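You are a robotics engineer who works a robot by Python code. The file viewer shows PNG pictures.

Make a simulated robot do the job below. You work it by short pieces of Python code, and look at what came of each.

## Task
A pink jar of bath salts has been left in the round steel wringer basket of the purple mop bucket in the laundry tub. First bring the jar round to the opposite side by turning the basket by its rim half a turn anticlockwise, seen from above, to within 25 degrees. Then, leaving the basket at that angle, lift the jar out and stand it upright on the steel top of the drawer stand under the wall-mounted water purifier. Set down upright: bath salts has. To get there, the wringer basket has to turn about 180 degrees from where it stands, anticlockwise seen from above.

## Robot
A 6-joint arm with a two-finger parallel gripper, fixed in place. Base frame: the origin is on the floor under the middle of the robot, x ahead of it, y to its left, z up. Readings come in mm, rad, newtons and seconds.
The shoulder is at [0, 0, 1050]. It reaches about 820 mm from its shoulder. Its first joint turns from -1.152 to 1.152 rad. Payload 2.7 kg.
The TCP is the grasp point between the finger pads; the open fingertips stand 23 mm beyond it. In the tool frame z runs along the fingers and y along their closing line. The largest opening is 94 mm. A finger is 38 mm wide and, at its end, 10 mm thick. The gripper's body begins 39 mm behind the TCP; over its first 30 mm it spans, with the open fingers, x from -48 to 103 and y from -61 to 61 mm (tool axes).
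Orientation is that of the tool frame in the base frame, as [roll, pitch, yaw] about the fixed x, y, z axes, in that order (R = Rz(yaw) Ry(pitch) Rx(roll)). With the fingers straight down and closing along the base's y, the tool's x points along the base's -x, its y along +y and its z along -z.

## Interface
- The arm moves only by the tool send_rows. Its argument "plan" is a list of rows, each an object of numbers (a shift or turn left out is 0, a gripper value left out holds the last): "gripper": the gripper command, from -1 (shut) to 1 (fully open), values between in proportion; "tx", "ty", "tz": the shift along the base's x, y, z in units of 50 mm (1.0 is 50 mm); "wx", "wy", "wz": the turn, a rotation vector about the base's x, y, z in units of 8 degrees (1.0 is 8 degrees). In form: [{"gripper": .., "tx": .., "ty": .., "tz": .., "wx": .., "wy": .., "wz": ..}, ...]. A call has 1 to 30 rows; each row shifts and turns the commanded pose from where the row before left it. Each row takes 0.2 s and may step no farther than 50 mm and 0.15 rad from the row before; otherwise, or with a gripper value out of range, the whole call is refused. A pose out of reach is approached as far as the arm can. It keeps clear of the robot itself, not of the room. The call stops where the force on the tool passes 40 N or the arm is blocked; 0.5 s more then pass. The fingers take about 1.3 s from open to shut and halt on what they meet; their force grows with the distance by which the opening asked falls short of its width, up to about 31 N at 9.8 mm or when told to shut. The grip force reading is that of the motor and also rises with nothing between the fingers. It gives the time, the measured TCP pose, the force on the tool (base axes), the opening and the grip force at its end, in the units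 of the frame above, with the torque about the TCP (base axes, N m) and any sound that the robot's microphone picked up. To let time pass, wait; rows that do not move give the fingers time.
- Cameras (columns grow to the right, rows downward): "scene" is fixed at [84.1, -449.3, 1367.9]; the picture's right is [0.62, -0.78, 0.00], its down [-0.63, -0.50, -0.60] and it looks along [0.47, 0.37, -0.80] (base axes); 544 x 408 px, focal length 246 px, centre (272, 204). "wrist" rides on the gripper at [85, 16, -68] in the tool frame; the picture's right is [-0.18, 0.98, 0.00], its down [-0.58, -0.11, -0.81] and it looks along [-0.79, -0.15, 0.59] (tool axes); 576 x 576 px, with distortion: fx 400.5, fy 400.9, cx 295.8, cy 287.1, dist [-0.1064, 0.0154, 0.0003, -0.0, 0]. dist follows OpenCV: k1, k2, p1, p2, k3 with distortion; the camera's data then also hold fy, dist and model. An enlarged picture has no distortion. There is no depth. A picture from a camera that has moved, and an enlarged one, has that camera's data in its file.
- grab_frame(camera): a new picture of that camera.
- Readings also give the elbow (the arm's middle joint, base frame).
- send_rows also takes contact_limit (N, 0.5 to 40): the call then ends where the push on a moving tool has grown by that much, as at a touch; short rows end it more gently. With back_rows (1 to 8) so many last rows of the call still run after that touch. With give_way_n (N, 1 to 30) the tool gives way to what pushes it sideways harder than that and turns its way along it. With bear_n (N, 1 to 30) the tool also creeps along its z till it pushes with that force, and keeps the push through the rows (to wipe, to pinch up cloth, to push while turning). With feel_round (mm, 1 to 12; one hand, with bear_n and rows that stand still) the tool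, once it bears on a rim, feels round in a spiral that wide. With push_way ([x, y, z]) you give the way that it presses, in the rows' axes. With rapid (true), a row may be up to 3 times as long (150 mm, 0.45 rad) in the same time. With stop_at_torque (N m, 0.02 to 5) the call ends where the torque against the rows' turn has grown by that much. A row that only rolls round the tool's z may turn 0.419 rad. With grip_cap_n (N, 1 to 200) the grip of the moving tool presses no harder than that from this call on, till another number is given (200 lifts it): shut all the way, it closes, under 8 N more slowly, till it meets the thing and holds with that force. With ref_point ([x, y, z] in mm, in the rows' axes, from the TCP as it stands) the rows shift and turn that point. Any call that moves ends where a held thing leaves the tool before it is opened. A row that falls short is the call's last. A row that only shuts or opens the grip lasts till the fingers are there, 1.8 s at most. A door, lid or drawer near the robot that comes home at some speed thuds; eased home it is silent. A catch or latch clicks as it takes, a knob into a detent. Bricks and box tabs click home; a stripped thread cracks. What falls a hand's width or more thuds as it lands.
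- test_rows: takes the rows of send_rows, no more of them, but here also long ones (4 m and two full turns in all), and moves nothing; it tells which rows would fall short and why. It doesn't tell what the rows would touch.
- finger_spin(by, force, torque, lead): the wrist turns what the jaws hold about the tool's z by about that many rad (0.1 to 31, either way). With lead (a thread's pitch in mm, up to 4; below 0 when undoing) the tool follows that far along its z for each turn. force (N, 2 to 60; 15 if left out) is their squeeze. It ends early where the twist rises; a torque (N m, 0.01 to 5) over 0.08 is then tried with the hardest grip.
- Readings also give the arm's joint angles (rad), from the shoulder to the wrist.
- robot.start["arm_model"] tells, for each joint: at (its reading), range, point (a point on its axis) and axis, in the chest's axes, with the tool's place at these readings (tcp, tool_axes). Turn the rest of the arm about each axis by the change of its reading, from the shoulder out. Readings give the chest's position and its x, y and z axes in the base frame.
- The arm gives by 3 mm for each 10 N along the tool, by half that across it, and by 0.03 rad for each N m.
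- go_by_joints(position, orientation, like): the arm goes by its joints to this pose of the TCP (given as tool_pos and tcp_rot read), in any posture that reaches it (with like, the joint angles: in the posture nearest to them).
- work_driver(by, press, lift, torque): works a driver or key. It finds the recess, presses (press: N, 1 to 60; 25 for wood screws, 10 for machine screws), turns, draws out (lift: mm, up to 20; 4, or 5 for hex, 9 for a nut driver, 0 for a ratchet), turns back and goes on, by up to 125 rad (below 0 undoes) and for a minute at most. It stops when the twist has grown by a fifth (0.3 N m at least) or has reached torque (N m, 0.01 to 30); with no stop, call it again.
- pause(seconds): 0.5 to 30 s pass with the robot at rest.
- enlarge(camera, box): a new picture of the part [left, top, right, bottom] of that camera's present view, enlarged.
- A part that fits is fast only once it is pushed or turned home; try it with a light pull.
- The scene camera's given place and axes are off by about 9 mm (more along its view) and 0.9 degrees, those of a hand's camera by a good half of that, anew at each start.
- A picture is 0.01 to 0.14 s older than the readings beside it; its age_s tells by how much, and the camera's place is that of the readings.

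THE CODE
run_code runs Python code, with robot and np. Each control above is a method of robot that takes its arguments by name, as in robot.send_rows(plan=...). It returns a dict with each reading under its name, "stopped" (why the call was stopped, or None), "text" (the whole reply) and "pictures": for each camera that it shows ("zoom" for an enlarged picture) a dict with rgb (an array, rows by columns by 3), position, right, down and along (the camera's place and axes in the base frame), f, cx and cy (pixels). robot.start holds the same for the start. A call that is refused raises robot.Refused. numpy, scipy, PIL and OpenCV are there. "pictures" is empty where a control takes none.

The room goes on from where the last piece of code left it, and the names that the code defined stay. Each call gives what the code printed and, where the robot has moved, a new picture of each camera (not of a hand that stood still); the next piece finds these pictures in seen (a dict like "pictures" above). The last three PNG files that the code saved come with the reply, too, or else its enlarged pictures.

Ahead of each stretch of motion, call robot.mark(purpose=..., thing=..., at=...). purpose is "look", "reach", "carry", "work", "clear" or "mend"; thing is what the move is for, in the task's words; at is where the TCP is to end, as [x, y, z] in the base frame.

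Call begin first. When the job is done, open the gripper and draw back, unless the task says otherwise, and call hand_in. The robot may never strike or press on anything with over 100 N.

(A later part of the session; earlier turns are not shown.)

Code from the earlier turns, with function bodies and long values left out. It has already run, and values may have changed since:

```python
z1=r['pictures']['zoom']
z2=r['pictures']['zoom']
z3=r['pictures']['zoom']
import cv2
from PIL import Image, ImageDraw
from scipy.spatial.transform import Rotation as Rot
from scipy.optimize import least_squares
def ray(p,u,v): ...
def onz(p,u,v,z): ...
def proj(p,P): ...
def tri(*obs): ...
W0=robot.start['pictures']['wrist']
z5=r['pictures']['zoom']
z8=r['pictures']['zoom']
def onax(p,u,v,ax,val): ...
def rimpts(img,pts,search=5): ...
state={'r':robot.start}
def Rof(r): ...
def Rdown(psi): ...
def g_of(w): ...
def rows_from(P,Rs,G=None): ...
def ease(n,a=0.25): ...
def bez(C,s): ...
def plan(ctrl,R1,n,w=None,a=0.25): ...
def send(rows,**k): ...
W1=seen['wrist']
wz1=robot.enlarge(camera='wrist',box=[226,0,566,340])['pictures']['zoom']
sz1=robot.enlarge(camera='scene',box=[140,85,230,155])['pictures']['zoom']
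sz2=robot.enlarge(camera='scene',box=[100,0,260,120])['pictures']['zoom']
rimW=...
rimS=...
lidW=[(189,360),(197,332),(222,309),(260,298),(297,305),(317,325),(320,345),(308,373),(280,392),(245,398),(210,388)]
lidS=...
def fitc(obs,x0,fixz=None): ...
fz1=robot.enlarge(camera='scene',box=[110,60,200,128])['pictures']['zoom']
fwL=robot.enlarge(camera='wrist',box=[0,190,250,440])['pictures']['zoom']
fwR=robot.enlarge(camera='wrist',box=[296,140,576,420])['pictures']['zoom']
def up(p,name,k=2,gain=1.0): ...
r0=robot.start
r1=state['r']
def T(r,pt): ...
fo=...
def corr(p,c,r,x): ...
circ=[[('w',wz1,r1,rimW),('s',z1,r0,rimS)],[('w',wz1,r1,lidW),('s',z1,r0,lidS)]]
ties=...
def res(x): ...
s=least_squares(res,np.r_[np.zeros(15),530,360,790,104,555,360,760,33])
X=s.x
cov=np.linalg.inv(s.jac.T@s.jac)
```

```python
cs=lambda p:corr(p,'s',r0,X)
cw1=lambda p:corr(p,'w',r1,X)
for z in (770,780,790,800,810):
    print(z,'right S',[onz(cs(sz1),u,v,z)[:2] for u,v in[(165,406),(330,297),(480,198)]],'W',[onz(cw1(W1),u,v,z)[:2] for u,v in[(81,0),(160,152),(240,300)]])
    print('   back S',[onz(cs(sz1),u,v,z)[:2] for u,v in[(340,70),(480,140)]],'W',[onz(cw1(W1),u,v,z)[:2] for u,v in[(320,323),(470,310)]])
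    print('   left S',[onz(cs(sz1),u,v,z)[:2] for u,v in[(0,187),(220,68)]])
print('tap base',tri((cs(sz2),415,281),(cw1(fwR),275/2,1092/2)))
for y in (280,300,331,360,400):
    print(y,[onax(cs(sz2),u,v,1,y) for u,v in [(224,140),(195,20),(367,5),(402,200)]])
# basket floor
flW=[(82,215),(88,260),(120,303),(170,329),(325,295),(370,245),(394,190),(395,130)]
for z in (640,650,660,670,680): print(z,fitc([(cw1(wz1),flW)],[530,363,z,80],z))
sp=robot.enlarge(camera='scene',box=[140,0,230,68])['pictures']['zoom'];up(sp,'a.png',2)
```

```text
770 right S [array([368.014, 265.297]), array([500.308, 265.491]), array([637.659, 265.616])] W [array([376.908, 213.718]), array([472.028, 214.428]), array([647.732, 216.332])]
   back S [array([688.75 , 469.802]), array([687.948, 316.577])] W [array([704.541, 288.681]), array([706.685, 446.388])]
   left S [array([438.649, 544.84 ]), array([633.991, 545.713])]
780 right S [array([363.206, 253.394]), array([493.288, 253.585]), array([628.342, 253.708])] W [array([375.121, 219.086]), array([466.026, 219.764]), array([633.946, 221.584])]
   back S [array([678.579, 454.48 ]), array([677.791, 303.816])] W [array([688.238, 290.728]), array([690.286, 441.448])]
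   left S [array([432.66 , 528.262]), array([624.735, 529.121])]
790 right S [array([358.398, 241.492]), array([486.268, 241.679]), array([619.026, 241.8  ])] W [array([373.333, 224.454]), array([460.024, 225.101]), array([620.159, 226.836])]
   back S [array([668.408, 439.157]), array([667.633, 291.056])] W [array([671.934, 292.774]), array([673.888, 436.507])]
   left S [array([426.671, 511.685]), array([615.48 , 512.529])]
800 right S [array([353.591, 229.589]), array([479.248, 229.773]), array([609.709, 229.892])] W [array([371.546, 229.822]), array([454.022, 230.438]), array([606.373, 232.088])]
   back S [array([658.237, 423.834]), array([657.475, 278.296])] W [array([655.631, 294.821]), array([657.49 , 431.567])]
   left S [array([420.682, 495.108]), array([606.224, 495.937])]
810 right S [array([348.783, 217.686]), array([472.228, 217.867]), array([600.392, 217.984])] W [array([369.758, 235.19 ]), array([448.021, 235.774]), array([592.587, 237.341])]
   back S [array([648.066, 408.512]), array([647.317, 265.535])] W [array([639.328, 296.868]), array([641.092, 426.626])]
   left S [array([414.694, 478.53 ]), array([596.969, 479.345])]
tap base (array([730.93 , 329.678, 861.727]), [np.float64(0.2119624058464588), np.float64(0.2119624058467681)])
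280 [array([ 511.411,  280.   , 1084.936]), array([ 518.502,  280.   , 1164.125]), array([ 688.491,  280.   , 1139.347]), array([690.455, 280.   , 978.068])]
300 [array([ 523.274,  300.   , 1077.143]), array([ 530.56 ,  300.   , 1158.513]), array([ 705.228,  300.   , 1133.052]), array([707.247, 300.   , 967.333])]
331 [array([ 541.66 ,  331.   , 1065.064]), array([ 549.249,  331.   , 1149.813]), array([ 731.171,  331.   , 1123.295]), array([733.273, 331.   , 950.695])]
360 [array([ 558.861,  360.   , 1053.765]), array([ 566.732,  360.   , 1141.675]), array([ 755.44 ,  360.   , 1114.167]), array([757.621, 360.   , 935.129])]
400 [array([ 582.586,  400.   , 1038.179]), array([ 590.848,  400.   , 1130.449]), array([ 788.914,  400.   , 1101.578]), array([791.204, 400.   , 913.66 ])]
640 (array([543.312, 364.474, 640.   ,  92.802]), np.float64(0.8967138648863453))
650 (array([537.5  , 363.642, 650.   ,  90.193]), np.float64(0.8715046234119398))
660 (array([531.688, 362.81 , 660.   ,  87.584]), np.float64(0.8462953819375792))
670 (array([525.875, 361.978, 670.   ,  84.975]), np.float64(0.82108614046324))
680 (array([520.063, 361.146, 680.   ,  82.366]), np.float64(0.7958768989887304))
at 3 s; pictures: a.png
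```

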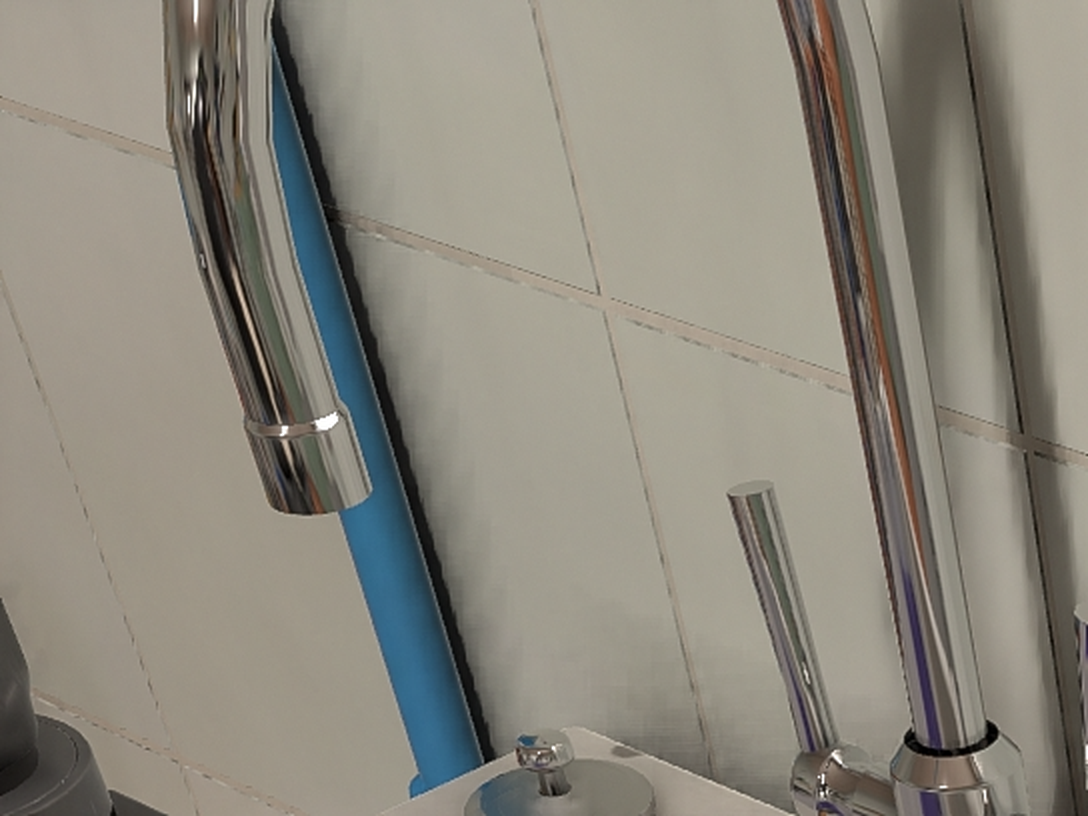

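```python
def angw(p,L1,L2,Rr,k=2):
    o,a=ray(p,L1[0]/k,L1[1]/k);_,b=ray(p,L2[0]/k,L2[1]/k);_,c=ray(p,Rr[0]/k,Rr[1]/k)
    n=np.cross(a,b);n/=np.linalg.norm(n);return abs(n@c)
spc=cs(sp)
a1=angw(spc,(826,250),(903,700),(938,420)); P1=onax(spc,897/2,430/2,1,330); d1=np.linalg.norm(P1-spc['position'])
print('riser',P1,d1,a1*d1)
a2=angw(spc,(201,265),(244,420),(318,335)); d2=a1*d1/a2
o,d=ray(spc,272/2,350/2);print('spout',o+d*d2)
for y in(310,330,350):print(onax(spc,320/2,495/2,1,y))
# wrist: joint 6 axis in start pose
am=robot.start['arm_model']
def fk(q):
    pts=[np.array(p,float) for p in am['point']]+[np.array(am['tcp'],float)];ax=[np.array(a,float) for a in am['axis']]
    for i in range(7):
        if not ax[i].any():continue
        R=Rot.from_rotvec(ax[i]/np.linalg.norm(ax[i])*(q[i]-am['at'][i]))
        for j in range(i+1,8):
            pts[j]=pts[i]+R.apply(pts[j]-pts[i])
            if j<7: ax[j]=R.apply(ax[j])
    return np.array(pts)+[0,0,1050],np.array(ax)
def overlay(p,curves,name,k=2):
    im=Image.fromarray(p['rgb']).resize((p['rgb'].shape[1]*k,p['rgb'].shape[0]*k),Image.LANCZOS);dr=ImageDraw.Draw(im)
    for C,col in curves: dr.line([tuple(v) for v in (proj(p,C)+0.0)*k],fill=col,width=1)
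    im.save(name)
def circ3(c,n,rad):
    n=np.array(n,float);n/=np.linalg.norm(n);u=np.cross(n,[0.3,0.2,0.9]);u/=np.linalg.norm(u);v=np.cross(n,u);t=np.linspace(0,2*np.pi,60)[:,None]
    return np.array(c)+rad*(np.cos(t)*u+np.sin(t)*v)
az=robot.enlarge(camera='scene',box=[30,0,190,120])['pictures']['zoom']
for p,rr,nm in((cs(z2),r0,'a.png'),(cs(az),r1,'b.png')):
    P,A=fk(rr['joint angles']);print(P[3:])
    overlay(p,[(circ3(P[5]-A[5]*25,A[5],33),'yellow'),(circ3(P[5]+A[5]*49,A[5],33),'cyan'),(np.array([P[4],P[5]+A[5]*49,P[5],P[7]]),'lime')],nm)
```

```text
riser [ 732.894  330.    1026.773] 1070.0453188502245 23.79637167540622
spout [ 572.302  381.455 1078.535]
[ 530.579  310.    1072.657]
[ 542.478  330.    1064.848]
[ 554.377  350.    1057.04 ]
[[ 109.993  -34.526 1349.81 ]
 [ 201.938  -63.342 1305.176]
 [ 345.769 -159.459 1164.457]
 [ 345.87  -159.481 1099.457]
 [ 346.036 -159.519  992.457]]
[[ 175.984  163.593 1263.174]
 [ 250.034  232.477 1230.801]
 [ 416.555  320.861 1111.694]
 [ 416.578  320.893 1046.695]
 [ 416.639  320.947  939.695]]
at 3 s; pictures: a.png, b.png
```

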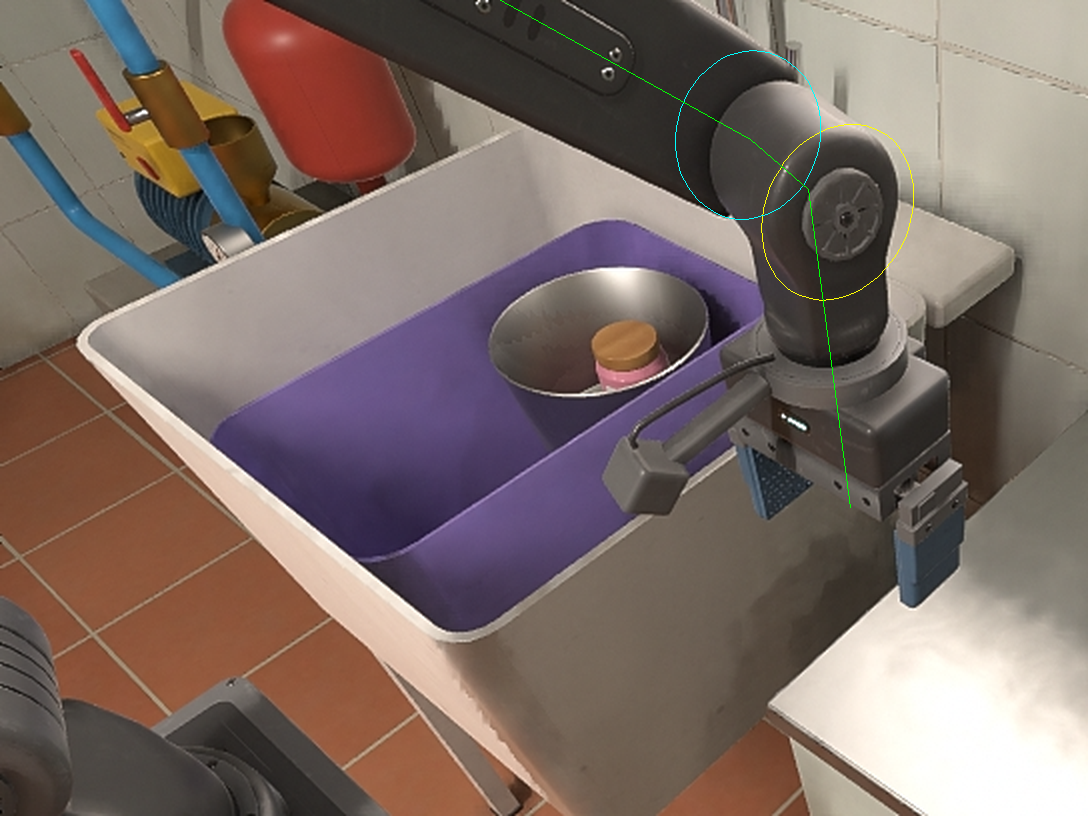

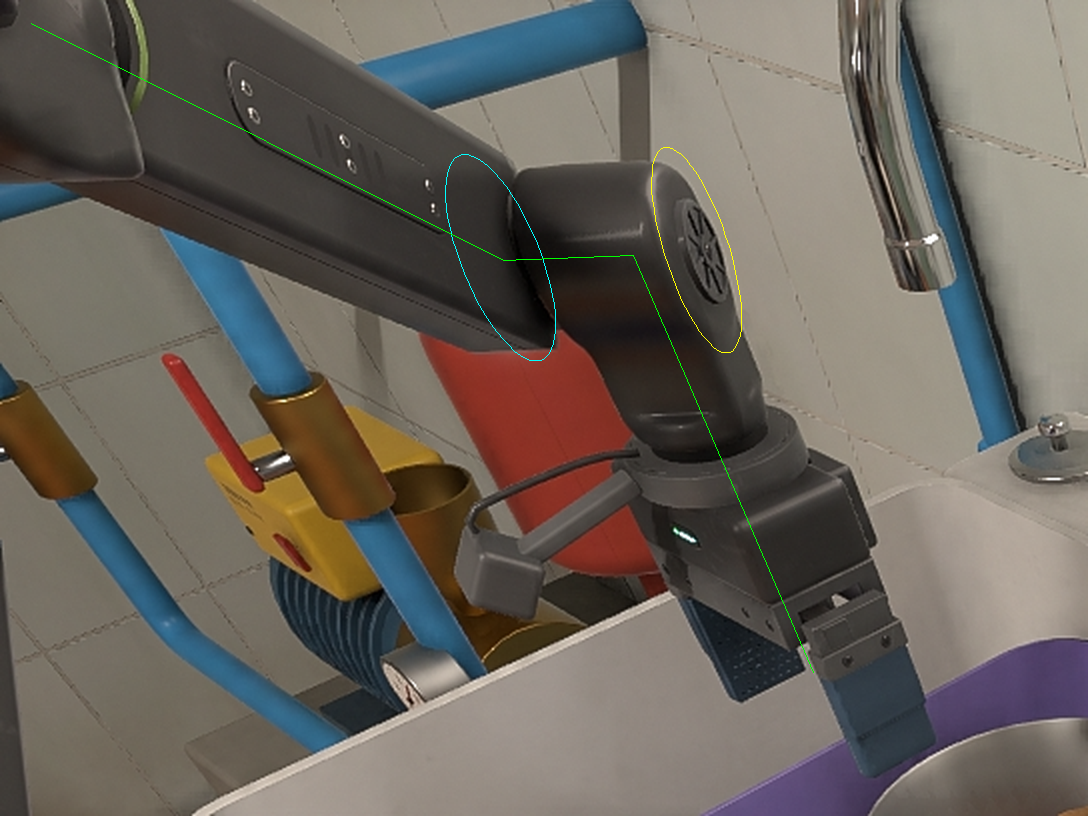

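```python
def fkR(q):
    R=Rot.identity()
    for i in range(7):
        a=np.array(am['axis'][i],float)
        if a.any(): R=R*Rot.from_rotvec(a/np.linalg.norm(a)*(q[i]-am['at'][i]))
    return R*Rot.from_matrix(np.array(am['tool_axes']).T)
def ik(p,R,q0):
    idx=[0,1,3,4,5,6]
    def full(x): q=np.zeros(7);q[idx]=x;return q
    def f(x):
        q=full(x);return np.r_[fk(q)[0][7]-p,200*(fkR(q)*R.inv()).as_rotvec()]
    s=least_squares(f,np.array(q0)[idx]);return full(s.x),np.linalg.norm(s.fun)
C=X[15:18].copy();RR=X[18]
def rimpose(th,al,be,rad=103.3,dz=-6,depth=11):
    # contact point: rad from centre, dz under the rim; lies 'depth' beyond the TCP
    er=np.array([np.cos(np.radians(th)),np.sin(np.radians(th)),0]);et=np.cross([0,0,1],er)
    R=Rot.from_rotvec(et*be,degrees=True)*Rot.from_rotvec(-er*al,degrees=True)*Rdown(th-90)
    c=C+er*rad+[0,0,dz]
    return c-R.apply([0,0,depth]),R
for be in (0,5,8):
    for th,al in ((105,18),(110,15),(110,18),(115,12),(115,15),(120,12),(120,15),(200,0),(285,-5),(285,-12),(290,-12),(295,-12),(300,-12),(300,-15)):
        p,R=rimpose(th,al,be);q,e=ik(p,R,[-.6,1.2,.8,0,1.1,np.radians(-(th-90)+35)])
        print(be,th,al,p,q,round(e,1))
# finger thickness and camera extent
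def toolray(p,u,v,r):
    o,d=ray(p,u,v);R=Rof(r).inv();return R.apply(o-np.array(r['tool_pos'])),R.apply(d)
for uv in((0,870),(235,410),(310,355),(400,170)):
    o,d=toolray(cw1(fwL),uv[0]/2,uv[1]/2,r1);print(o+d*(17-o[0])/d[0])
for uv in((54,258),(84,295),(120,296),(138,262),(75,222)):
    o,d=toolray(cs(z5),*uv,r0);print('cam',o+d*(0-o[1])/d[1],o+d*(16-o[1])/d[1],o+d*(30-o[1])/d[1])
```

```text
Traceback (most recent call last):
  File "code12", line 23, in <module>
    p,R=rimpose(th,al,be);q,e=ik(p,R,[-.6,1.2,.8,0,1.1,np.radians(-(th-90)+35)])
                              ~~^^^^^^^^^^^^^^^^^^^^^^^^^^^^^^^^^^^^^^^^^^^^^^^^
  File "code12", line 13, in ik
    s=least_squares(f,np.array(q0)[idx]);return full(s.x),np.linalg.norm(s.fun)
                      ~~~~~~~~~~~~^^^^^
IndexError: index 6 is out of bounds for axis 0 with size 6
at 3 s; pictures: none, as the robot has not moved
```

```python
for be in (0,5,8):
    for th,al in ((105,18),(110,15),(110,18),(115,12),(115,15),(120,12),(120,15),(200,0),(285,-5),(285,-12),(290,-12),(295,-12),(300,-12),(300,-15)):
        p,R=rimpose(th,al,be);q,e=ik(p,R,[-.6,1.2,0,.8,0,1.1,np.radians(-(th-90)+35)])
        print(be,th,al,p,q,round(e,1))
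def toolray(p,u,v,r):
    o,d=ray(p,u,v);R=Rof(r).inv();return R.apply(o-np.array(r['tool_pos'])),R.apply(d)
for uv in((0,870),(235,410),(310,355),(400,170)):
    o,d=toolray(cw1(fwL),uv[0]/2,uv[1]/2,r1);print(o+d*(17-o[0])/d[0])
for uv in((54,258),(84,295),(120,296),(138,262),(75,222)):
    o,d=toolray(cs(z5),*uv,r0);print('cam',o+d*(0-o[1])/d[1],o+d*(16-o[1])/d[1],o+d*(30-o[1])/d[1])
```

```text
0 105 18 [500.656 462.061 785.961] [-0.859  1.549  0.     0.391 -0.215  0.95   0.701] 0.0
0 110 15 [492.669 459.257 786.125] [-0.854  1.515  0.     0.442 -0.153  0.96   0.579] 0.0
0 110 18 [492.15  459.068 785.961] [-0.86   1.442  0.     0.607 -0.207  0.827  0.631] 0.0
0 115 12 [484.946 455.815 786.259] [-0.849  1.497  0.     0.463 -0.1    0.992  0.459] 0.0
0 115 15 [484.438 455.579 786.125] [-0.854  1.426  0.     0.622 -0.139  0.858  0.497] 0.0
0 120 12 [477.045 451.477 786.259] [-0.849  1.416  0.     0.627 -0.085  0.901  0.372] 0.0
0 120 15 [476.56  451.197 786.125] [-0.854  1.366  0.     0.743 -0.119  0.787  0.404] 0.0
0 200 0 [433.605 327.83  786.5  ] [-0.737  1.104  0.     1.268  0.     0.769 -1.183] 0.0
0 285 -5 [556.485 263.132 786.458] [-0.527  1.296  0.     0.859 -0.029  0.902 -2.859] 0.0
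0 285 -12 [555.202 262.788 786.259] [-0.537  1.219  0.     1.045 -0.09   0.678 -2.802] 0.0
0 290 -12 [563.857 265.308 786.259] [-0.528  1.25   0.     0.974 -0.057  0.713 -2.924] 0.0
0 295 -12 [572.259 268.572 786.259] [-0.521  1.285  0.     0.894 -0.025  0.754 -3.041] 0.0
0 300 -12 [580.345 272.556 786.259] [-0.515  1.326  0.     0.803  0.003  0.803 -3.152] 0.0
0 300 -15 [579.86  272.276 786.125] [-0.514  1.29   0.     0.887  0.004  0.703 -3.153] 0.0
5 105 18 [500.42  462.941 785.921] [-0.878  1.639  0.     0.221 -0.284  1.075  0.711] 3.7
5 110 15 [492.353 460.127 786.084] [-0.874  1.635  0.     0.212 -0.228  1.114  0.595] 1.2
5 110 18 [491.839 459.925 785.921] [-0.88   1.498  0.     0.507 -0.289  0.925  0.667] 0.0
5 115 12 [484.55  456.665 786.218] [-0.87   1.579  0.     0.313 -0.186  1.102  0.497] 0.0
5 115 15 [484.047 456.418 786.084] [-0.876  1.466  0.     0.556 -0.234  0.93   0.55 ] 0.0
5 120 12 [476.576 452.289 786.218] [-0.872  1.444  0.     0.587 -0.187  0.95   0.436] 0.0
5 120 15 [476.097 451.999 786.084] [-0.876  1.387  0.     0.717 -0.23   0.831  0.479] 0.0
5 200 0 [432.704 327.502 786.458] [-0.748  1.066  0.     1.364 -0.057  0.631 -1.127] 0.0
5 285 -5 [556.732 262.209 786.416] [-0.501  1.288  0.     0.862  0.082  0.887 -2.947] 0.0
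5 285 -12 [555.445 261.882 786.218] [-0.511  1.213  0.     1.039  0.051  0.665 -2.92 ] 0.0
5 290 -12 [564.178 264.427 786.218] [-0.502  1.249  0.     0.959  0.081  0.715 -3.035] 0.0
5 295 -12 [572.655 267.722 786.218] [-0.494  1.29   0.     0.867  0.105  0.772 -3.142] 0.0
5 300 -12 [580.813 271.744 786.218] [-0.488  1.338  0.     0.762  0.125  0.838 -3.242] 0.0
5 300 -15 [580.323 271.474 786.084] [-0.488  1.301  0.     0.846  0.139  0.739 -3.257] 0.0
8 105 18 [500.279 463.467 785.859] [-0.888  1.64   0.     0.228 -0.331  1.092  0.728] 7.2
8 110 15 [492.163 460.646 786.021] [-0.886  1.637  0.     0.22  -0.278  1.128  0.617] 4.2
8 110 18 [491.652 460.436 785.859] [-0.891  1.551  0.     0.407 -0.329  1.003  0.673] 0.0
8 115 12 [484.313 457.172 786.155] [-0.883  1.633  0.     0.213 -0.233  1.168  0.51 ] 1.8
8 115 15 [483.814 456.919 786.021] [-0.888  1.498  0.     0.499 -0.285  0.983  0.573] 0.0
8 120 12 [476.296 452.774 786.155] [-0.885  1.466  0.     0.553 -0.243  0.986  0.467] 0.0
8 120 15 [475.82  452.478 786.021] [-0.889  1.404  0.     0.695 -0.291  0.864  0.516] 0.0
8 200 0 [432.166 327.306 786.393] [-0.755  1.046  0.     1.421 -0.105  0.549 -1.078] 0.0
8 285 -5 [556.88  261.659 786.351] [-0.485  1.286  0.     0.861  0.151  0.883 -3.001] 0.0
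8 285 -12 [555.59  261.342 786.155] [-0.495  1.212  0.     1.033  0.138  0.664 -2.993] 0.0
8 290 -12 [564.369 263.901 786.155] [-0.485  1.25   0.     0.947  0.162  0.723 -3.101] 0.0
8 295 -12 [572.892 267.215 786.155] [-0.477  1.295  0.     0.85   0.181  0.789 -3.2  ] 0.0
8 300 -12 [581.093 271.26  786.155] [-0.472  1.348  0.     0.736  0.194  0.863 -3.291] 0.0
8 300 -15 [580.599 270.996 786.021] [-0.471  1.31   0.     0.82   0.215  0.766 -3.312] 0.0
[ 17.    -62.336 -26.084]
[ 17.    -62.26    1.435]
[ 17.    -58.952   5.022]
[ 17.    -58.952  20.221]
cam [ 124.829    0.    -114.142] [117.044  16.    -99.567] [110.233  30.    -86.814]
cam [118.244   0.    -88.557] [110.092  16.    -72.556] [102.959  30.    -58.555]
cam [102.175   0.    -75.458] [ 93.127  16.    -58.727] [ 85.21   30.    -44.086]
cam [ 88.454   0.    -85.568] [ 78.641  16.    -69.4  ] [ 70.055  30.    -55.253]
cam [ 110.833    0.    -123.108] [ 102.268   16.    -109.034] [ 94.773  30.    -96.719]
at 3 s; pictures: none, as the robot has not moved
```

```python
pg,Rg=rimpose(110,18,0,rad=102)
pre=pg-Rg.apply([0,0,48])
rows=plan([pre-Rg.apply([0,0,60]),pre],Rg,10,w=22,a=0.3)
print(robot.test_rows(plan=rows)['text'])
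robot.mark(purpose='reach',thing='rim of the wringer basket',at=pre.tolist())
r2=send(rows);print(pre,Rg.as_euler('xyz'))
```

```text
every row is in reach
clock: 5.8
tool_pos: [477.4, 453.8, 833.4]
tcp_rot: [-3.137, 0.313, -2.795]
force: [-0.8, 0.2, -0.7]
ft_torque: [-0.03, -0.02, 0.0]
width: 22.1
finger_force: 0.0
joint angles: [-0.873, 1.246, 0.0, 0.857, -0.227, 0.778, 0.667]
elbow: [201.5, 238.5, 1123.0]
joints allow a turn about the tool's z of: [2.269, -3.665]
chest position: [-0.1, 0.7, 1050.2]
chest axes: [[1.0, 0.0, 0.0], [0.0, 1.0, 0.0], [0.0, 0.0, 1.0]]
[478.657 452.773 831.612] [-3.142  0.314 -2.793]
at 6 s; pictures: scene, wrist
```

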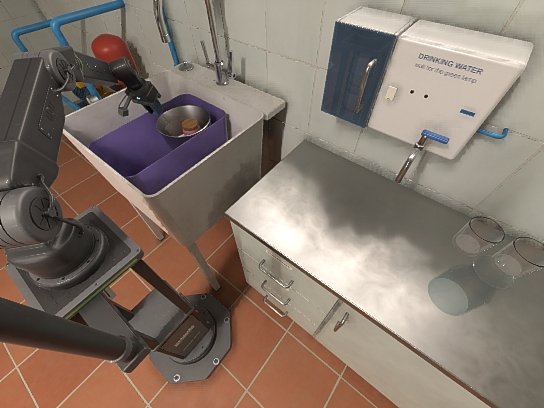

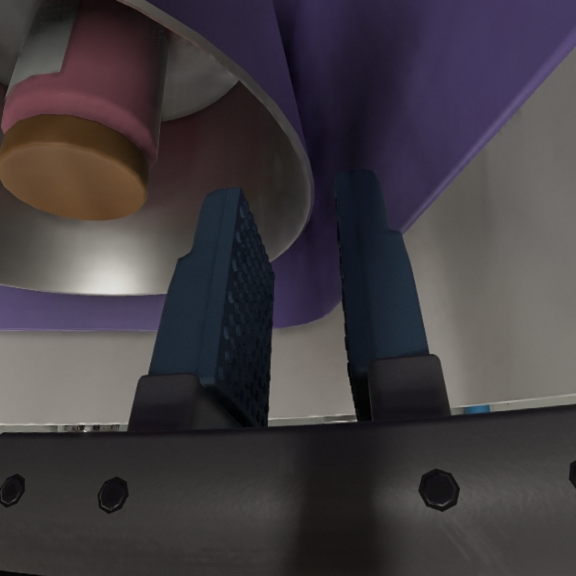

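```python
W2=seen['wrist'];g=robot.grab_frame(camera='wrist');print(g['text']);print(W2['position'],T(r2,[85,16,-68]))
cw2=lambda p:corr(p,'w',r2,X)
L=X[19:23]
overlay(dict(cw2(W2),rgb=np.clip(W2['rgb']*1.6,0,255).astype(np.uint8)),[(circ3(C,[0,0,1],RR),'yellow'),(circ3(L[:3],[0,0,1],L[3]),'cyan'),(np.c_[np.linspace(450,620,20),np.full(20,496.5),np.full(20,799.5)],'lime'),(np.array([T(r2,p) for p in[(-19,-11.8,22.5),(19,-11.8,22.5),(19,11.8,22.5),(-19,11.8,22.5)]]),'red')],'a.png')
fz2=robot.enlarge(camera='scene',box=[115,75,205,143])['pictures']['zoom']
overlay(cs(fz2),[(circ3(C,[0,0,1],RR),'yellow'),(np.array([T(r2,p) for p in[(-19,-11.8,22.5),(19,-11.8,22.5),(19,11.8,22.5),(-19,11.8,22.5)]]),'red')],'b.png')
```

```text
taken
[376.3 434.3 870.8] [376.126 434.566 871.853]
at 6 s; pictures: a.png, b.png
```

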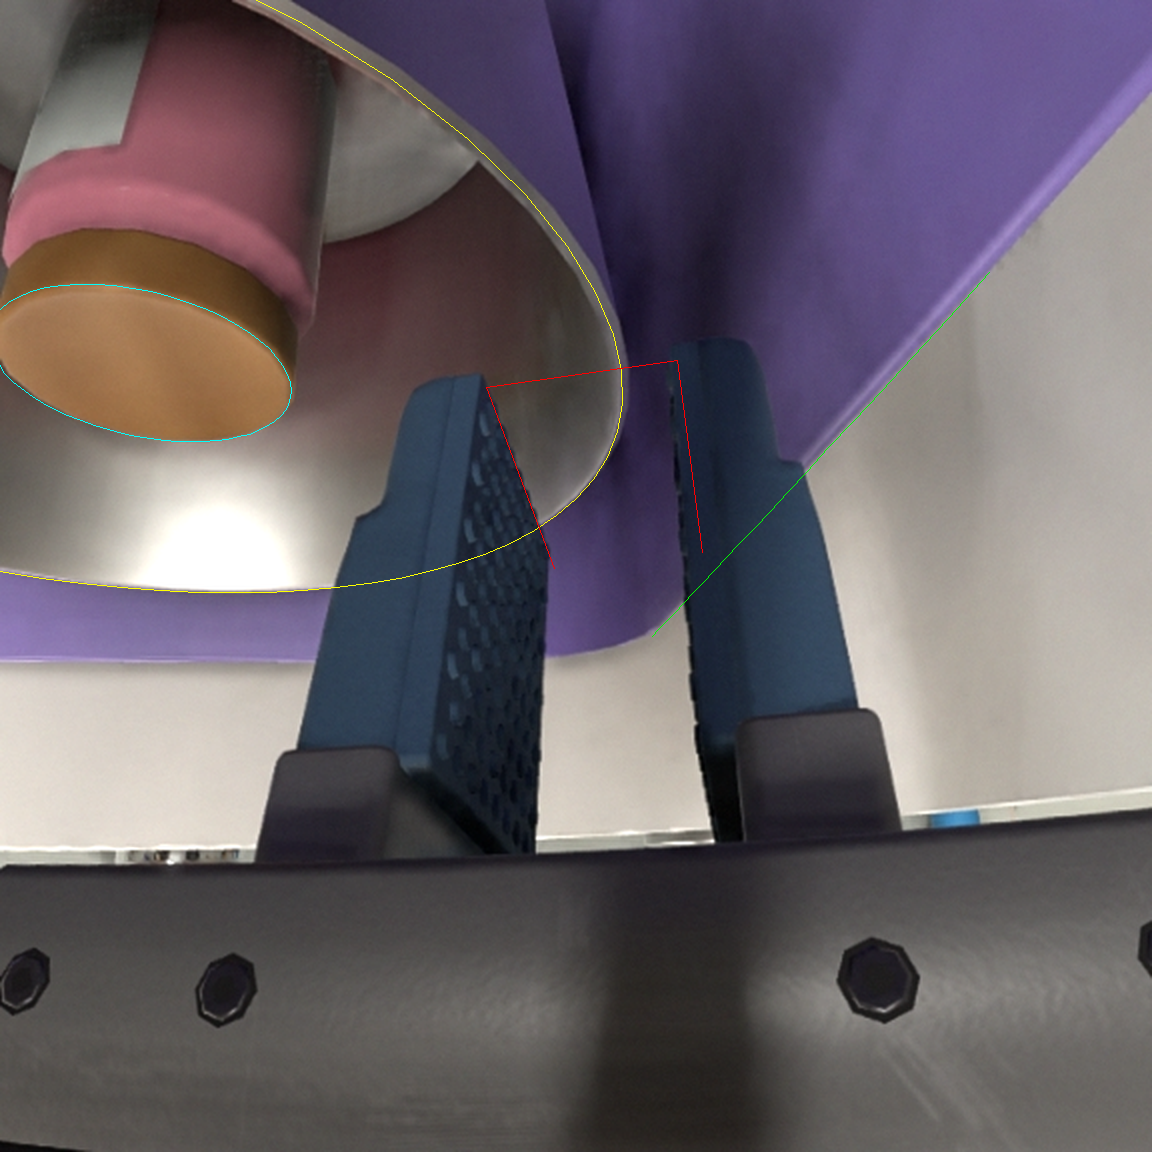

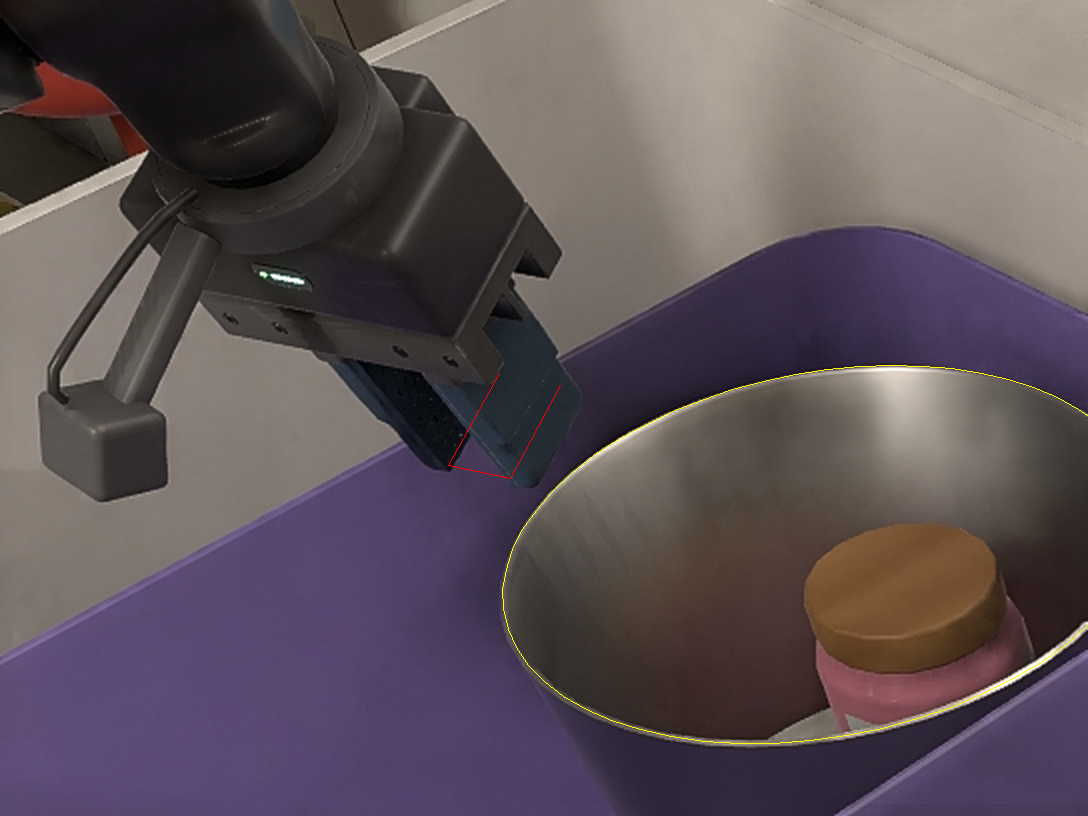

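```python
pg,Rg=rimpose(110,18,0,rad=102.5)
state['r']=dict(tool_pos=[477.8,453.2,832.0],tcp_rot=Rg.as_euler('xyz'))
rows=plan([pg],Rg,6)
robot.mark(purpose='reach',thing='rim of the wringer basket',at=pg.tolist())
r=send(rows,contact_limit=8)
if not r['stopped']:
    r3=send([dict(gripper=-1),{},{}],grip_cap_n=10)
print(pg)
```

```text
clock: 8.2
tool_pos: [492.3, 458.8, 786.6]
tcp_rot: [-3.137, 0.313, -2.794]
force: [0.0, -0.5, -0.7]
ft_torque: [-0.02, -0.03, -0.03]
width: 22.1
finger_force: 0.1
joint angles: [-0.86, 1.442, 0.0, 0.609, -0.209, 0.829, 0.637]
elbow: [209.3, 242.9, 1064.7]
joints allow a turn about the tool's z of: [2.269, -3.491]
chest position: [-0.1, 0.7, 1050.2]
chest axes: [[1.0, 0.0, 0.0], [0.0, 1.0, 0.0], [0.0, 0.0, 1.0]]
clock: 10.2
tool_pos: [494.6, 457.1, 787.0]
tcp_rot: [-3.136, 0.311, -2.779]
force: [3.6, -3.0, 0.1]
mean force: [1.38, -1.15, -0.05]
ft_torque: [-0.21, -0.11, 0.26]
width: 7.9
finger_force: 10.0
joint angles: [-0.857, 1.438, 0.0, 0.611, -0.204, 0.829, 0.613]
elbow: [211.2, 242.2, 1067.3]
joints allow a turn about the tool's z of: [2.269, -3.491]
chest position: [-0.0, 0.7, 1050.2]
chest axes: [[1.0, 0.0, -0.0001], [0.0, 1.0, 0.0], [0.0001, 0.0, 1.0]]
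[492.424 458.316 785.961]
at 10 s; pictures: scene, wrist
```

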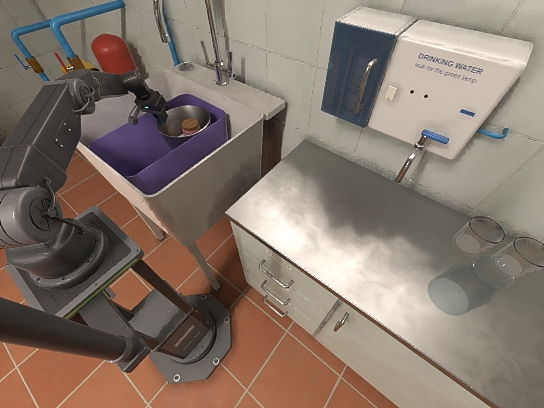

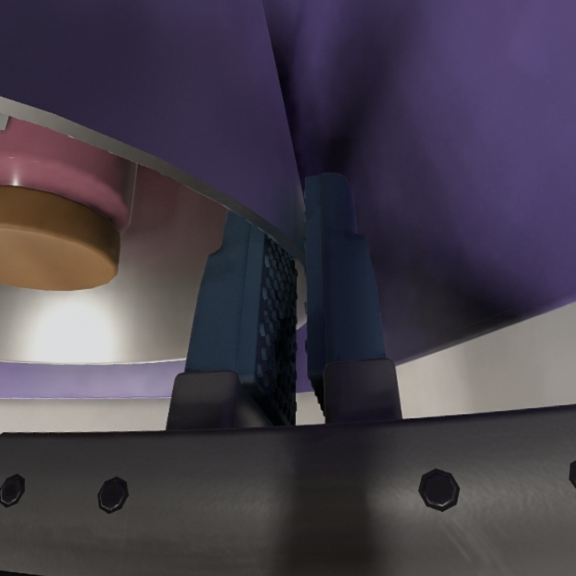

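```python
from scipy.interpolate import PchipInterpolator
alf=PchipInterpolator([110,140,200,250,289],[18,10,0,-7,-12])
def arc(th0,th1,n,rad0,rad1=101):
    ths=th0+(th1-th0)*ease(n,0.2)
    PR=[rimpose(t,float(alf(t)),0,rad=rad0 if i==0 else rad1) for i,t in enumerate(ths)]
    return rows_from([p for p,_ in PR],[R for _,R in PR]),PR[-1]
def lidfit(p,z=None):
    hsv=cv2.cvtColor(p['rgb'],cv2.COLOR_RGB2HSV)
    m=((hsv[...,0]>9)&(hsv[...,0]<20)&(hsv[...,1]>115)&(hsv[...,2]>60)).astype(np.uint8)
    n,l,st,ce=cv2.connectedComponentsWithStats(m);k=1+np.argmax(st[1:,4])
    P=onz(cs(p),ce[k][0]+.5,ce[k][1]+.5,L[2]-7);d=P[:2]-C[:2]
    return P,np.degrees(np.arctan2(d[1],d[0])),np.linalg.norm(d),st[k,4]
print(lidfit(z1),lidfit(robot.enlarge(camera='scene',box=[140,85,230,155])['pictures']['zoom']))
ra,e1=arc(110,200,14,102.5);rb,e2=arc(200,289,14,101)
t=robot.test_rows(plan=ra+rb);print(t['text'])
if 'every row' in t['text']:
    robot.mark(purpose='work',thing='wringer basket, turned by its rim',at=e2[0].tolist())
    r4=send(ra);print(e1[0])
    print(lidfit(robot.enlarge(camera='scene',box=[140,85,230,155])['pictures']['zoom']))
```

```text
(array([552.017, 363.421, 747.641]), np.float64(0.6988797002737291), np.float64(21.34294924704155), np.int32(5567)) (array([551.751, 364.535, 747.641]), np.float64(3.731766028732977), np.float64(21.1202290934355), np.int32(5423))
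every row is in reach
clock: 13.4
tool_pos: [437.6, 330.2, 788.1]
tcp_rot: [-3.137, 0.003, -1.21]
force: [2.1, 3.6, 1.9]
ft_torque: [0.21, -0.09, 0.25]
width: 7.0
finger_force: 7.8
joint angles: [-0.737, 1.108, 0.0, 1.251, 0.002, 0.775, -1.197]
elbow: [221.8, 202.1, 1167.5]
joints allow a turn about the tool's z of: [4.189, -1.745]
chest position: [-0.1, 0.7, 1050.2]
chest axes: [[1.0, 0.0, 0.0], [0.0, 1.0, 0.0], [0.0, 0.0, 1.0]]
[435.766 328.616 786.5  ]
(array([523.336, 386.974, 747.641]), np.float64(107.12907002109667), np.float64(24.91866261229264), np.int32(2105))
at 13 s; pictures: scene, wrist, 030_zoom.png, 033_zoom.png
```

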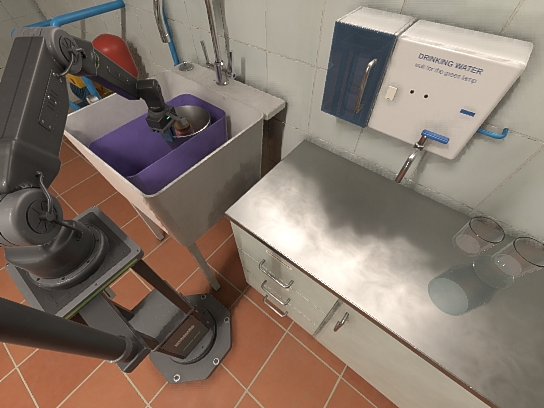

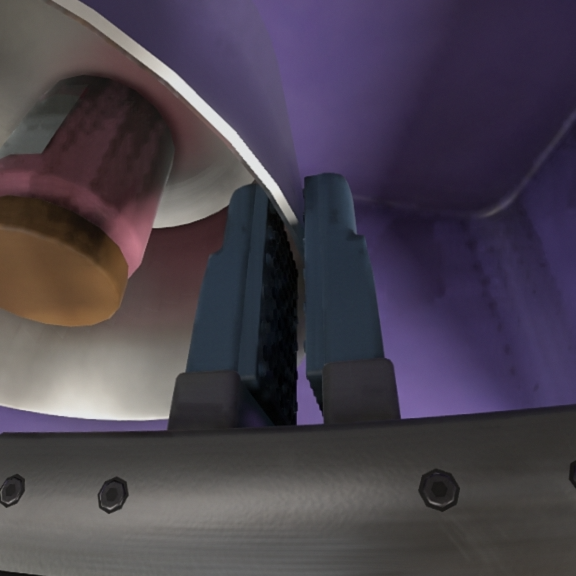

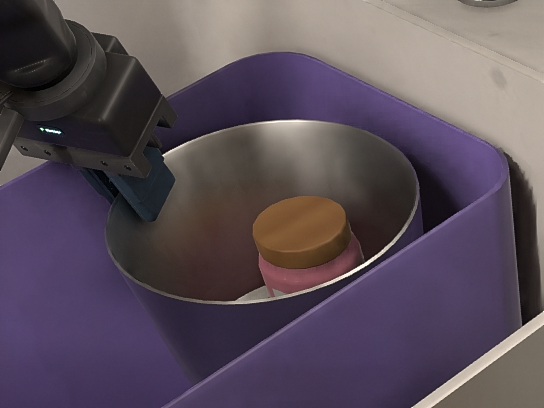

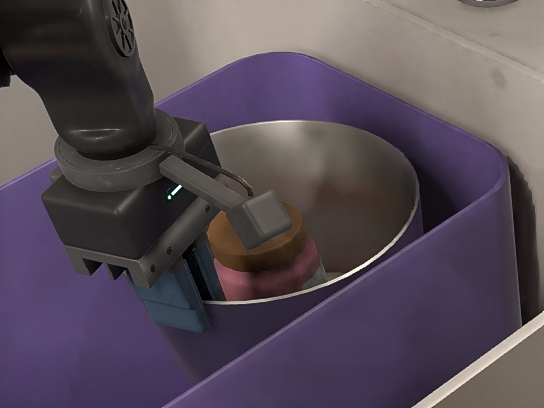

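```python
W4=seen['wrist']
def lidang(p,pts):
    f=lambda x:[np.linalg.norm(onz(p,u,v,L[2])[:2]-x)-L[3] for u,v in pts]
    s=least_squares(f,np.mean([onz(p,u,v,L[2])[:2] for u,v in pts],0));d=s.x-C[:2]
    return s.x,np.degrees(np.arctan2(d[1],d[0]))%360,np.linalg.norm(d),np.abs(s.fun).max()
print(lidang(corr(W4,'w',r4,X),[(2,223),(50,231),(100,262),(121,295),(110,317),(75,326),(30,319),(2,306)]))
rb,e2=arc(200,288,14,101,100)
r5=send(rb);print(e2[0])
sz5=robot.enlarge(camera='scene',box=[140,85,230,155])['pictures']['zoom'];print(lidfit(sz5))
```

```text
(array([531.737, 384.659]), np.float64(87.1723352171393), np.float64(21.52454222500711), np.float64(1.806874714583003))
clock: 16.7
tool_pos: [557.3, 268.2, 788.0]
tcp_rot: [-3.138, -0.204, 0.325]
force: [-2.5, -0.6, 3.7]
ft_torque: [0.09, 0.14, 0.25]
width: 6.4
finger_force: 9.2
joint angles: [-0.536, 1.232, 0.0, 1.004, -0.065, 0.707, -2.887]
elbow: [268.0, 158.7, 1127.9]
joints allow a turn about the tool's z of: [5.76, 0.0]
chest position: [-0.2, 0.7, 1050.2]
chest axes: [[1.0, 0.0, 0.0001], [0.0, 1.0, 0.0], [-0.0001, 0.0, 1.0]]
[559.424 267.355 786.264]
(array([507.304, 366.317, 747.641]), np.float64(172.30859785043026), np.float64(23.58319975255188), np.int32(5743))
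at 17 s; pictures: scene, wrist, 036_zoom.png
```

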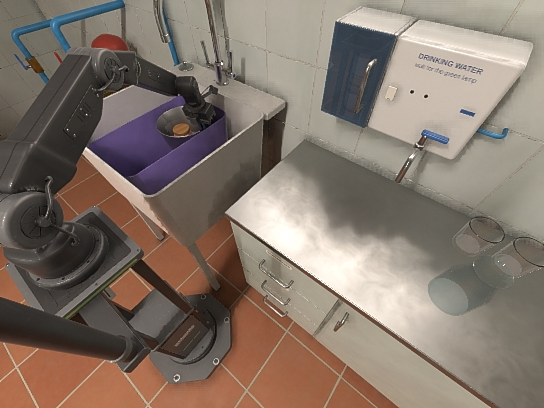

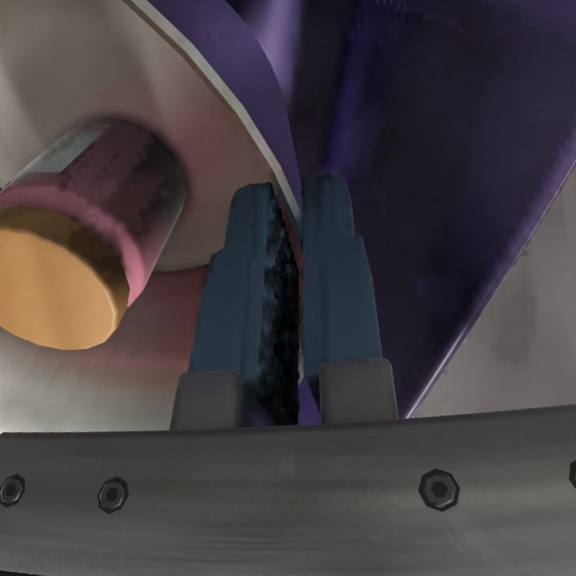

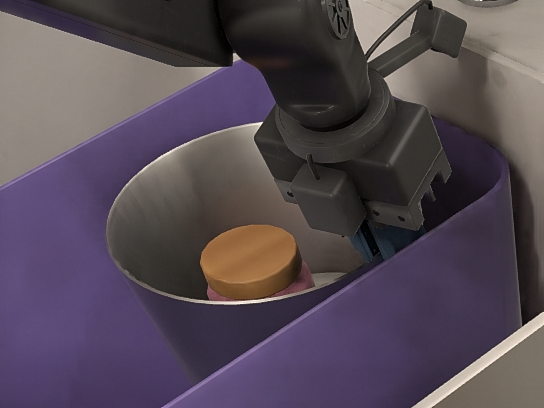

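```python
W5=seen['wrist'];c5=corr(W5,'w',r5,X)
a=lidang(c5,[(2,229),(45,241),(90,272),(113,305),(112,333),(85,349),(45,346),(2,327)]);print(a)
b=lidang(cs(sz5),[(201,262),(210,241),(232,228),(258,224),(284,231),(296,247),(288,266),(262,281),(232,283),(210,276)]);print(b)
J=(a[0]+b[0])/2
overlay(c5,[(circ3([*J,z],[0,0,1],rr),col) for z,rr,col in((754.6,33,'cyan'),(739,33,'cyan'),(728,37,'yellow'),(664,37,'lime'))]+[(circ3(C,[0,0,1],RR),'yellow')],'a.png')
Sc=cs(seen['scene'])
print('top',[onz(cs(z3),u,v,689) for u,v in [(111,153),(219,54),(460,406)]])
print('pitcher',onz(Sc,447,296,689),'glass',onz(Sc,467,243,689))
print('purifier back top',onax(cs(z8),175,13,0,833),onax(cs(z8),520,88,0,833))
y=onax(cs(z8),175,13,0,833)[1];print('front',onax(cs(z8),120,44,1,y),onax(cs(z8),90,226,1,y))
print('tub',[onz(cs(z2),u,v,858) for u,v in [(39,170),(228,321),(255,66),(508,128)]])
overlay(Sc,[(circ3([570,-290,689],[0,0,1],37),'red')],'b.png')
```

```text
(array([510.593, 368.224]), np.float64(165.84874579064552), np.float64(20.710778062300047), np.float64(1.2361084572759182))
(array([508.143, 364.943]), np.float64(175.47500523200156), np.float64(22.602545249331214), np.float64(1.7090865917482247))
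top [array([350.333, -28.96 , 689.   ]), array([827.96 , -29.129, 689.   ]), array([ 342.655, -809.608,  689.   ])]
pitcher [ 521.113 -688.187  689.   ] glass [ 723.599 -690.494  689.   ]
purifier back top [ 833.    -145.739 1163.5  ] [ 833.    -511.345 1161.389]
front [ 695.165 -145.739 1164.44 ] [ 697.747 -145.739  937.382]
tub [array([189.735, 593.67 , 858.   ]), array([192.303,  62.768, 858.   ]), array([638.737, 604.607, 858.   ]), array([775.098,  41.813, 858.   ])]
at 17 s; pictures: a.png, b.png
```

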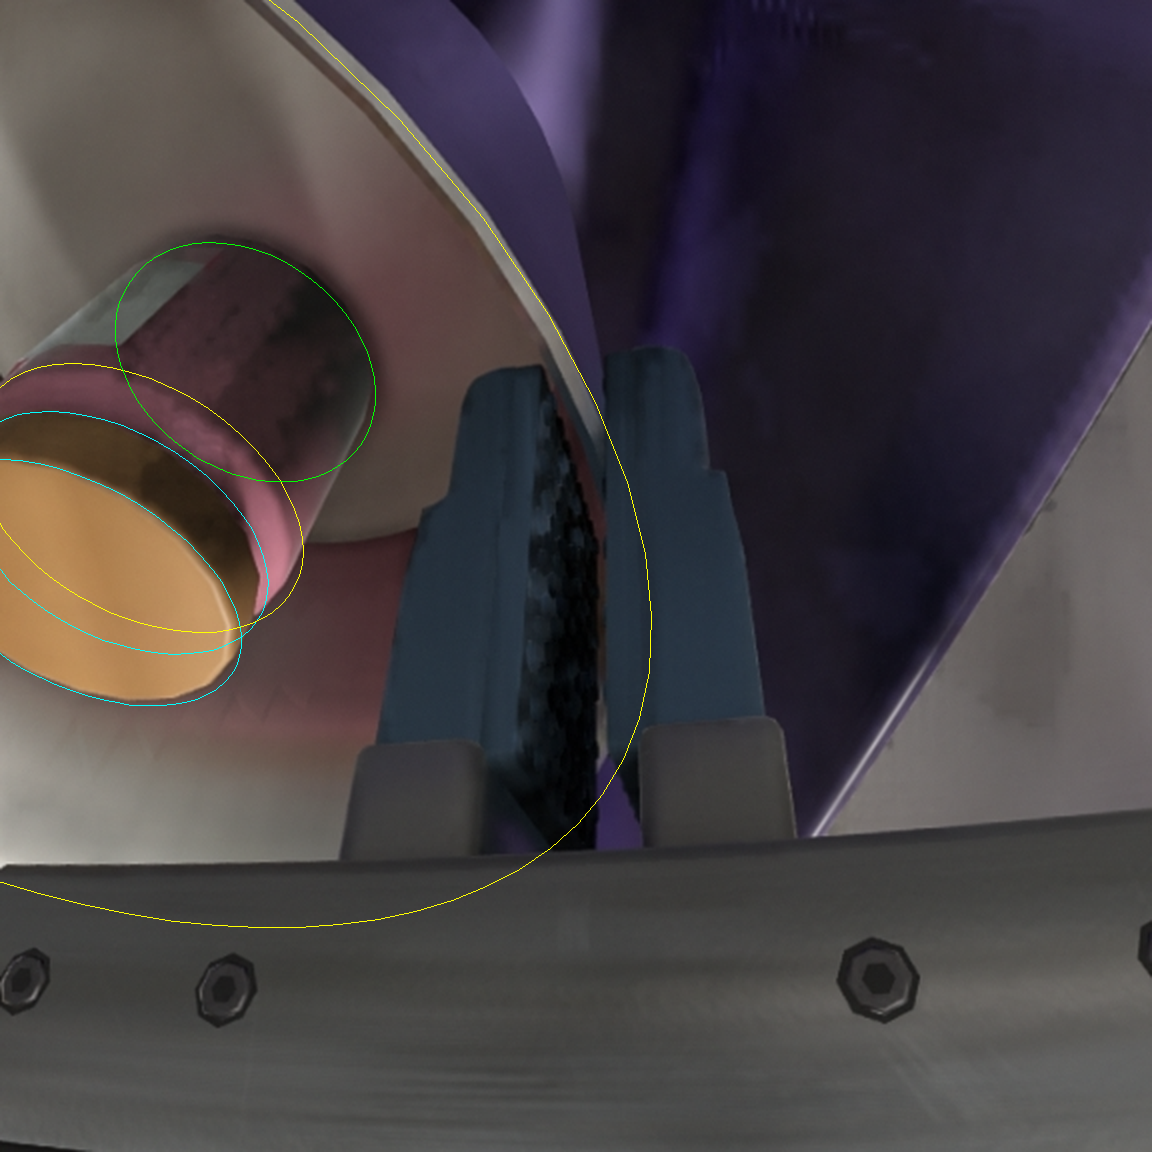

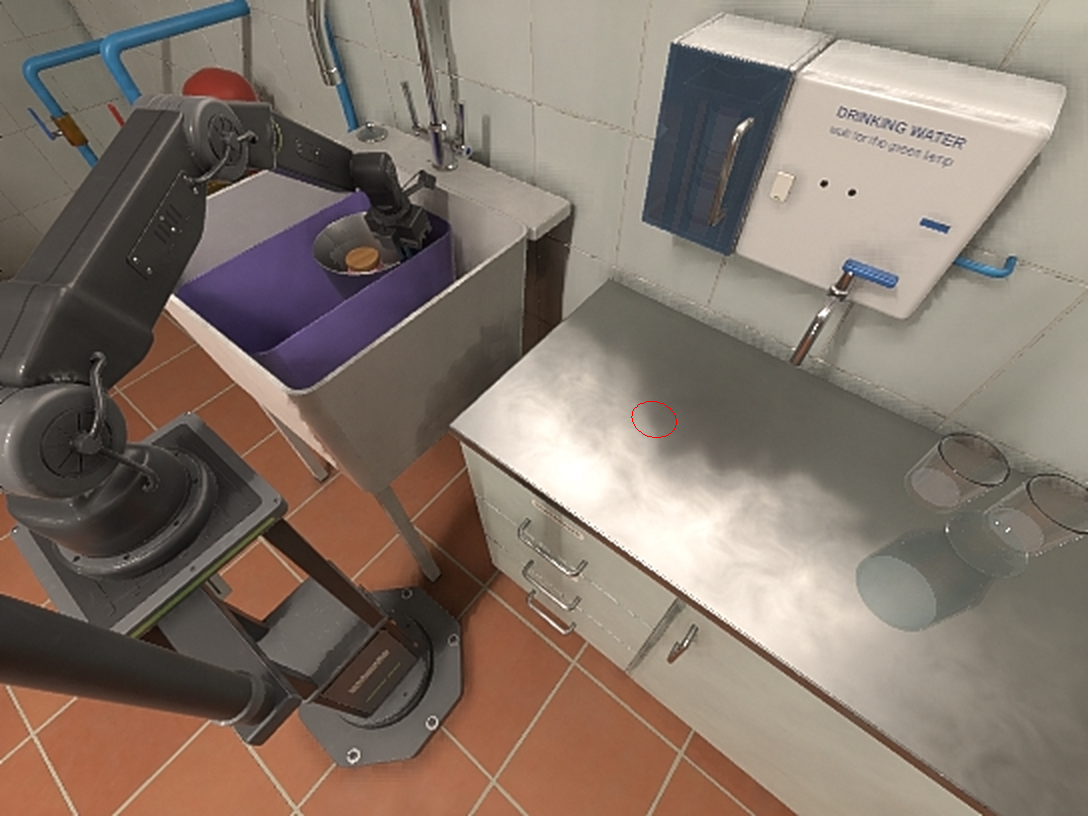

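```python
p5,R5=e2
J=np.array([508.6,365.4])
pj=np.array([J[0]-2,J[1]-0.6,733.]);zt=R5.apply([0,0,1])
prej=pj-zt*78
state['r']=dict(tool_pos=p5,tcp_rot=R5.as_euler('xyz'))
up1=p5-zt*32
P=[p5,p5-zt*5,p5-zt*17,up1]+list(bez([up1,up1-zt*25,prej+[10,-25,25],prej-zt*20,prej],np.array([.13,.28,.45,.62,.77,.89,.97,1.])))
G=[None]+[g_of(20)]*4+[1]*7
rows=[dict(gripper=g_of(20)),{}]+rows_from(P,[R5]*len(P),G)+[{},{}]
print(np.array(P));t=robot.test_rows(plan=rows);print(t['text'])
if 'every row' in t['text']:
    robot.mark(purpose='clear',thing='rim of the wringer basket',at=p5.tolist())
    r=send(rows[:2])
    if r['width']>16:
        robot.mark(purpose='reach',thing='pink jar of bath salts',at=prej.tolist())
        r6=send(rows[2:])
        sz6=robot.enlarge(camera='scene',box=[140,85,230,155])['pictures']['zoom']
```

```text
[[559.424 267.355 786.264]
 [558.445 267.037 791.157]
 [556.096 266.274 802.9  ]
 [553.16  265.32  817.579]
 [544.994 273.281 828.676]
 [533.642 288.502 832.609]
 [521.148 306.624 833.322]
 [509.129 325.005 831.627]
 [499.157 341.234 827.815]
 [492.464 353.633 821.427]
 [490.819 359.213 813.124]
 [491.333 359.839 809.33 ]]
every row is in reach
clock: 18.1
tool_pos: [557.5, 266.9, 788.4]
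tcp_rot: [3.139, -0.207, 0.328]
force: [-0.8, -0.1, 0.0]
mean force: [-0.17, 0.26, 0.46]
ft_torque: [-0.01, -0.04, 0.0]
width: 19.9
finger_force: 0.0
joint angles: [-0.538, 1.23, 0.0, 1.011, -0.068, 0.702, -2.882]
elbow: [267.4, 160.4, 1130.6]
joints allow a turn about the tool's z of: [5.76, 0.0]
chest position: [-0.1, 0.7, 1050.2]
chest axes: [[1.0, 0.0, 0.0], [0.0, 1.0, 0.0], [0.0, 0.0, 1.0]]
clock: 20.9
tool_pos: [490.6, 357.9, 811.1]
tcp_rot: [3.139, -0.208, 0.317]
force: [-0.5, 0.1, 0.8]
mean force: [-0.27, 0.02, -0.18]
ft_torque: [-0.04, -0.01, 0.0]
width: 93.9
finger_force: 0.0
joint angles: [-0.735, 1.148, 0.0, 1.114, -0.134, 0.693, -2.627]
elbow: [228.3, 202.6, 1154.2]
joints allow a turn about the tool's z of: [5.585, -0.349]
chest position: [-0.1, 0.7, 1050.2]
chest axes: [[1.0, 0.0, 0.0], [0.0, 1.0, 0.0], [0.0, 0.0, 1.0]]
at 21 s; pictures: scene, wrist, 041_zoom.png
```

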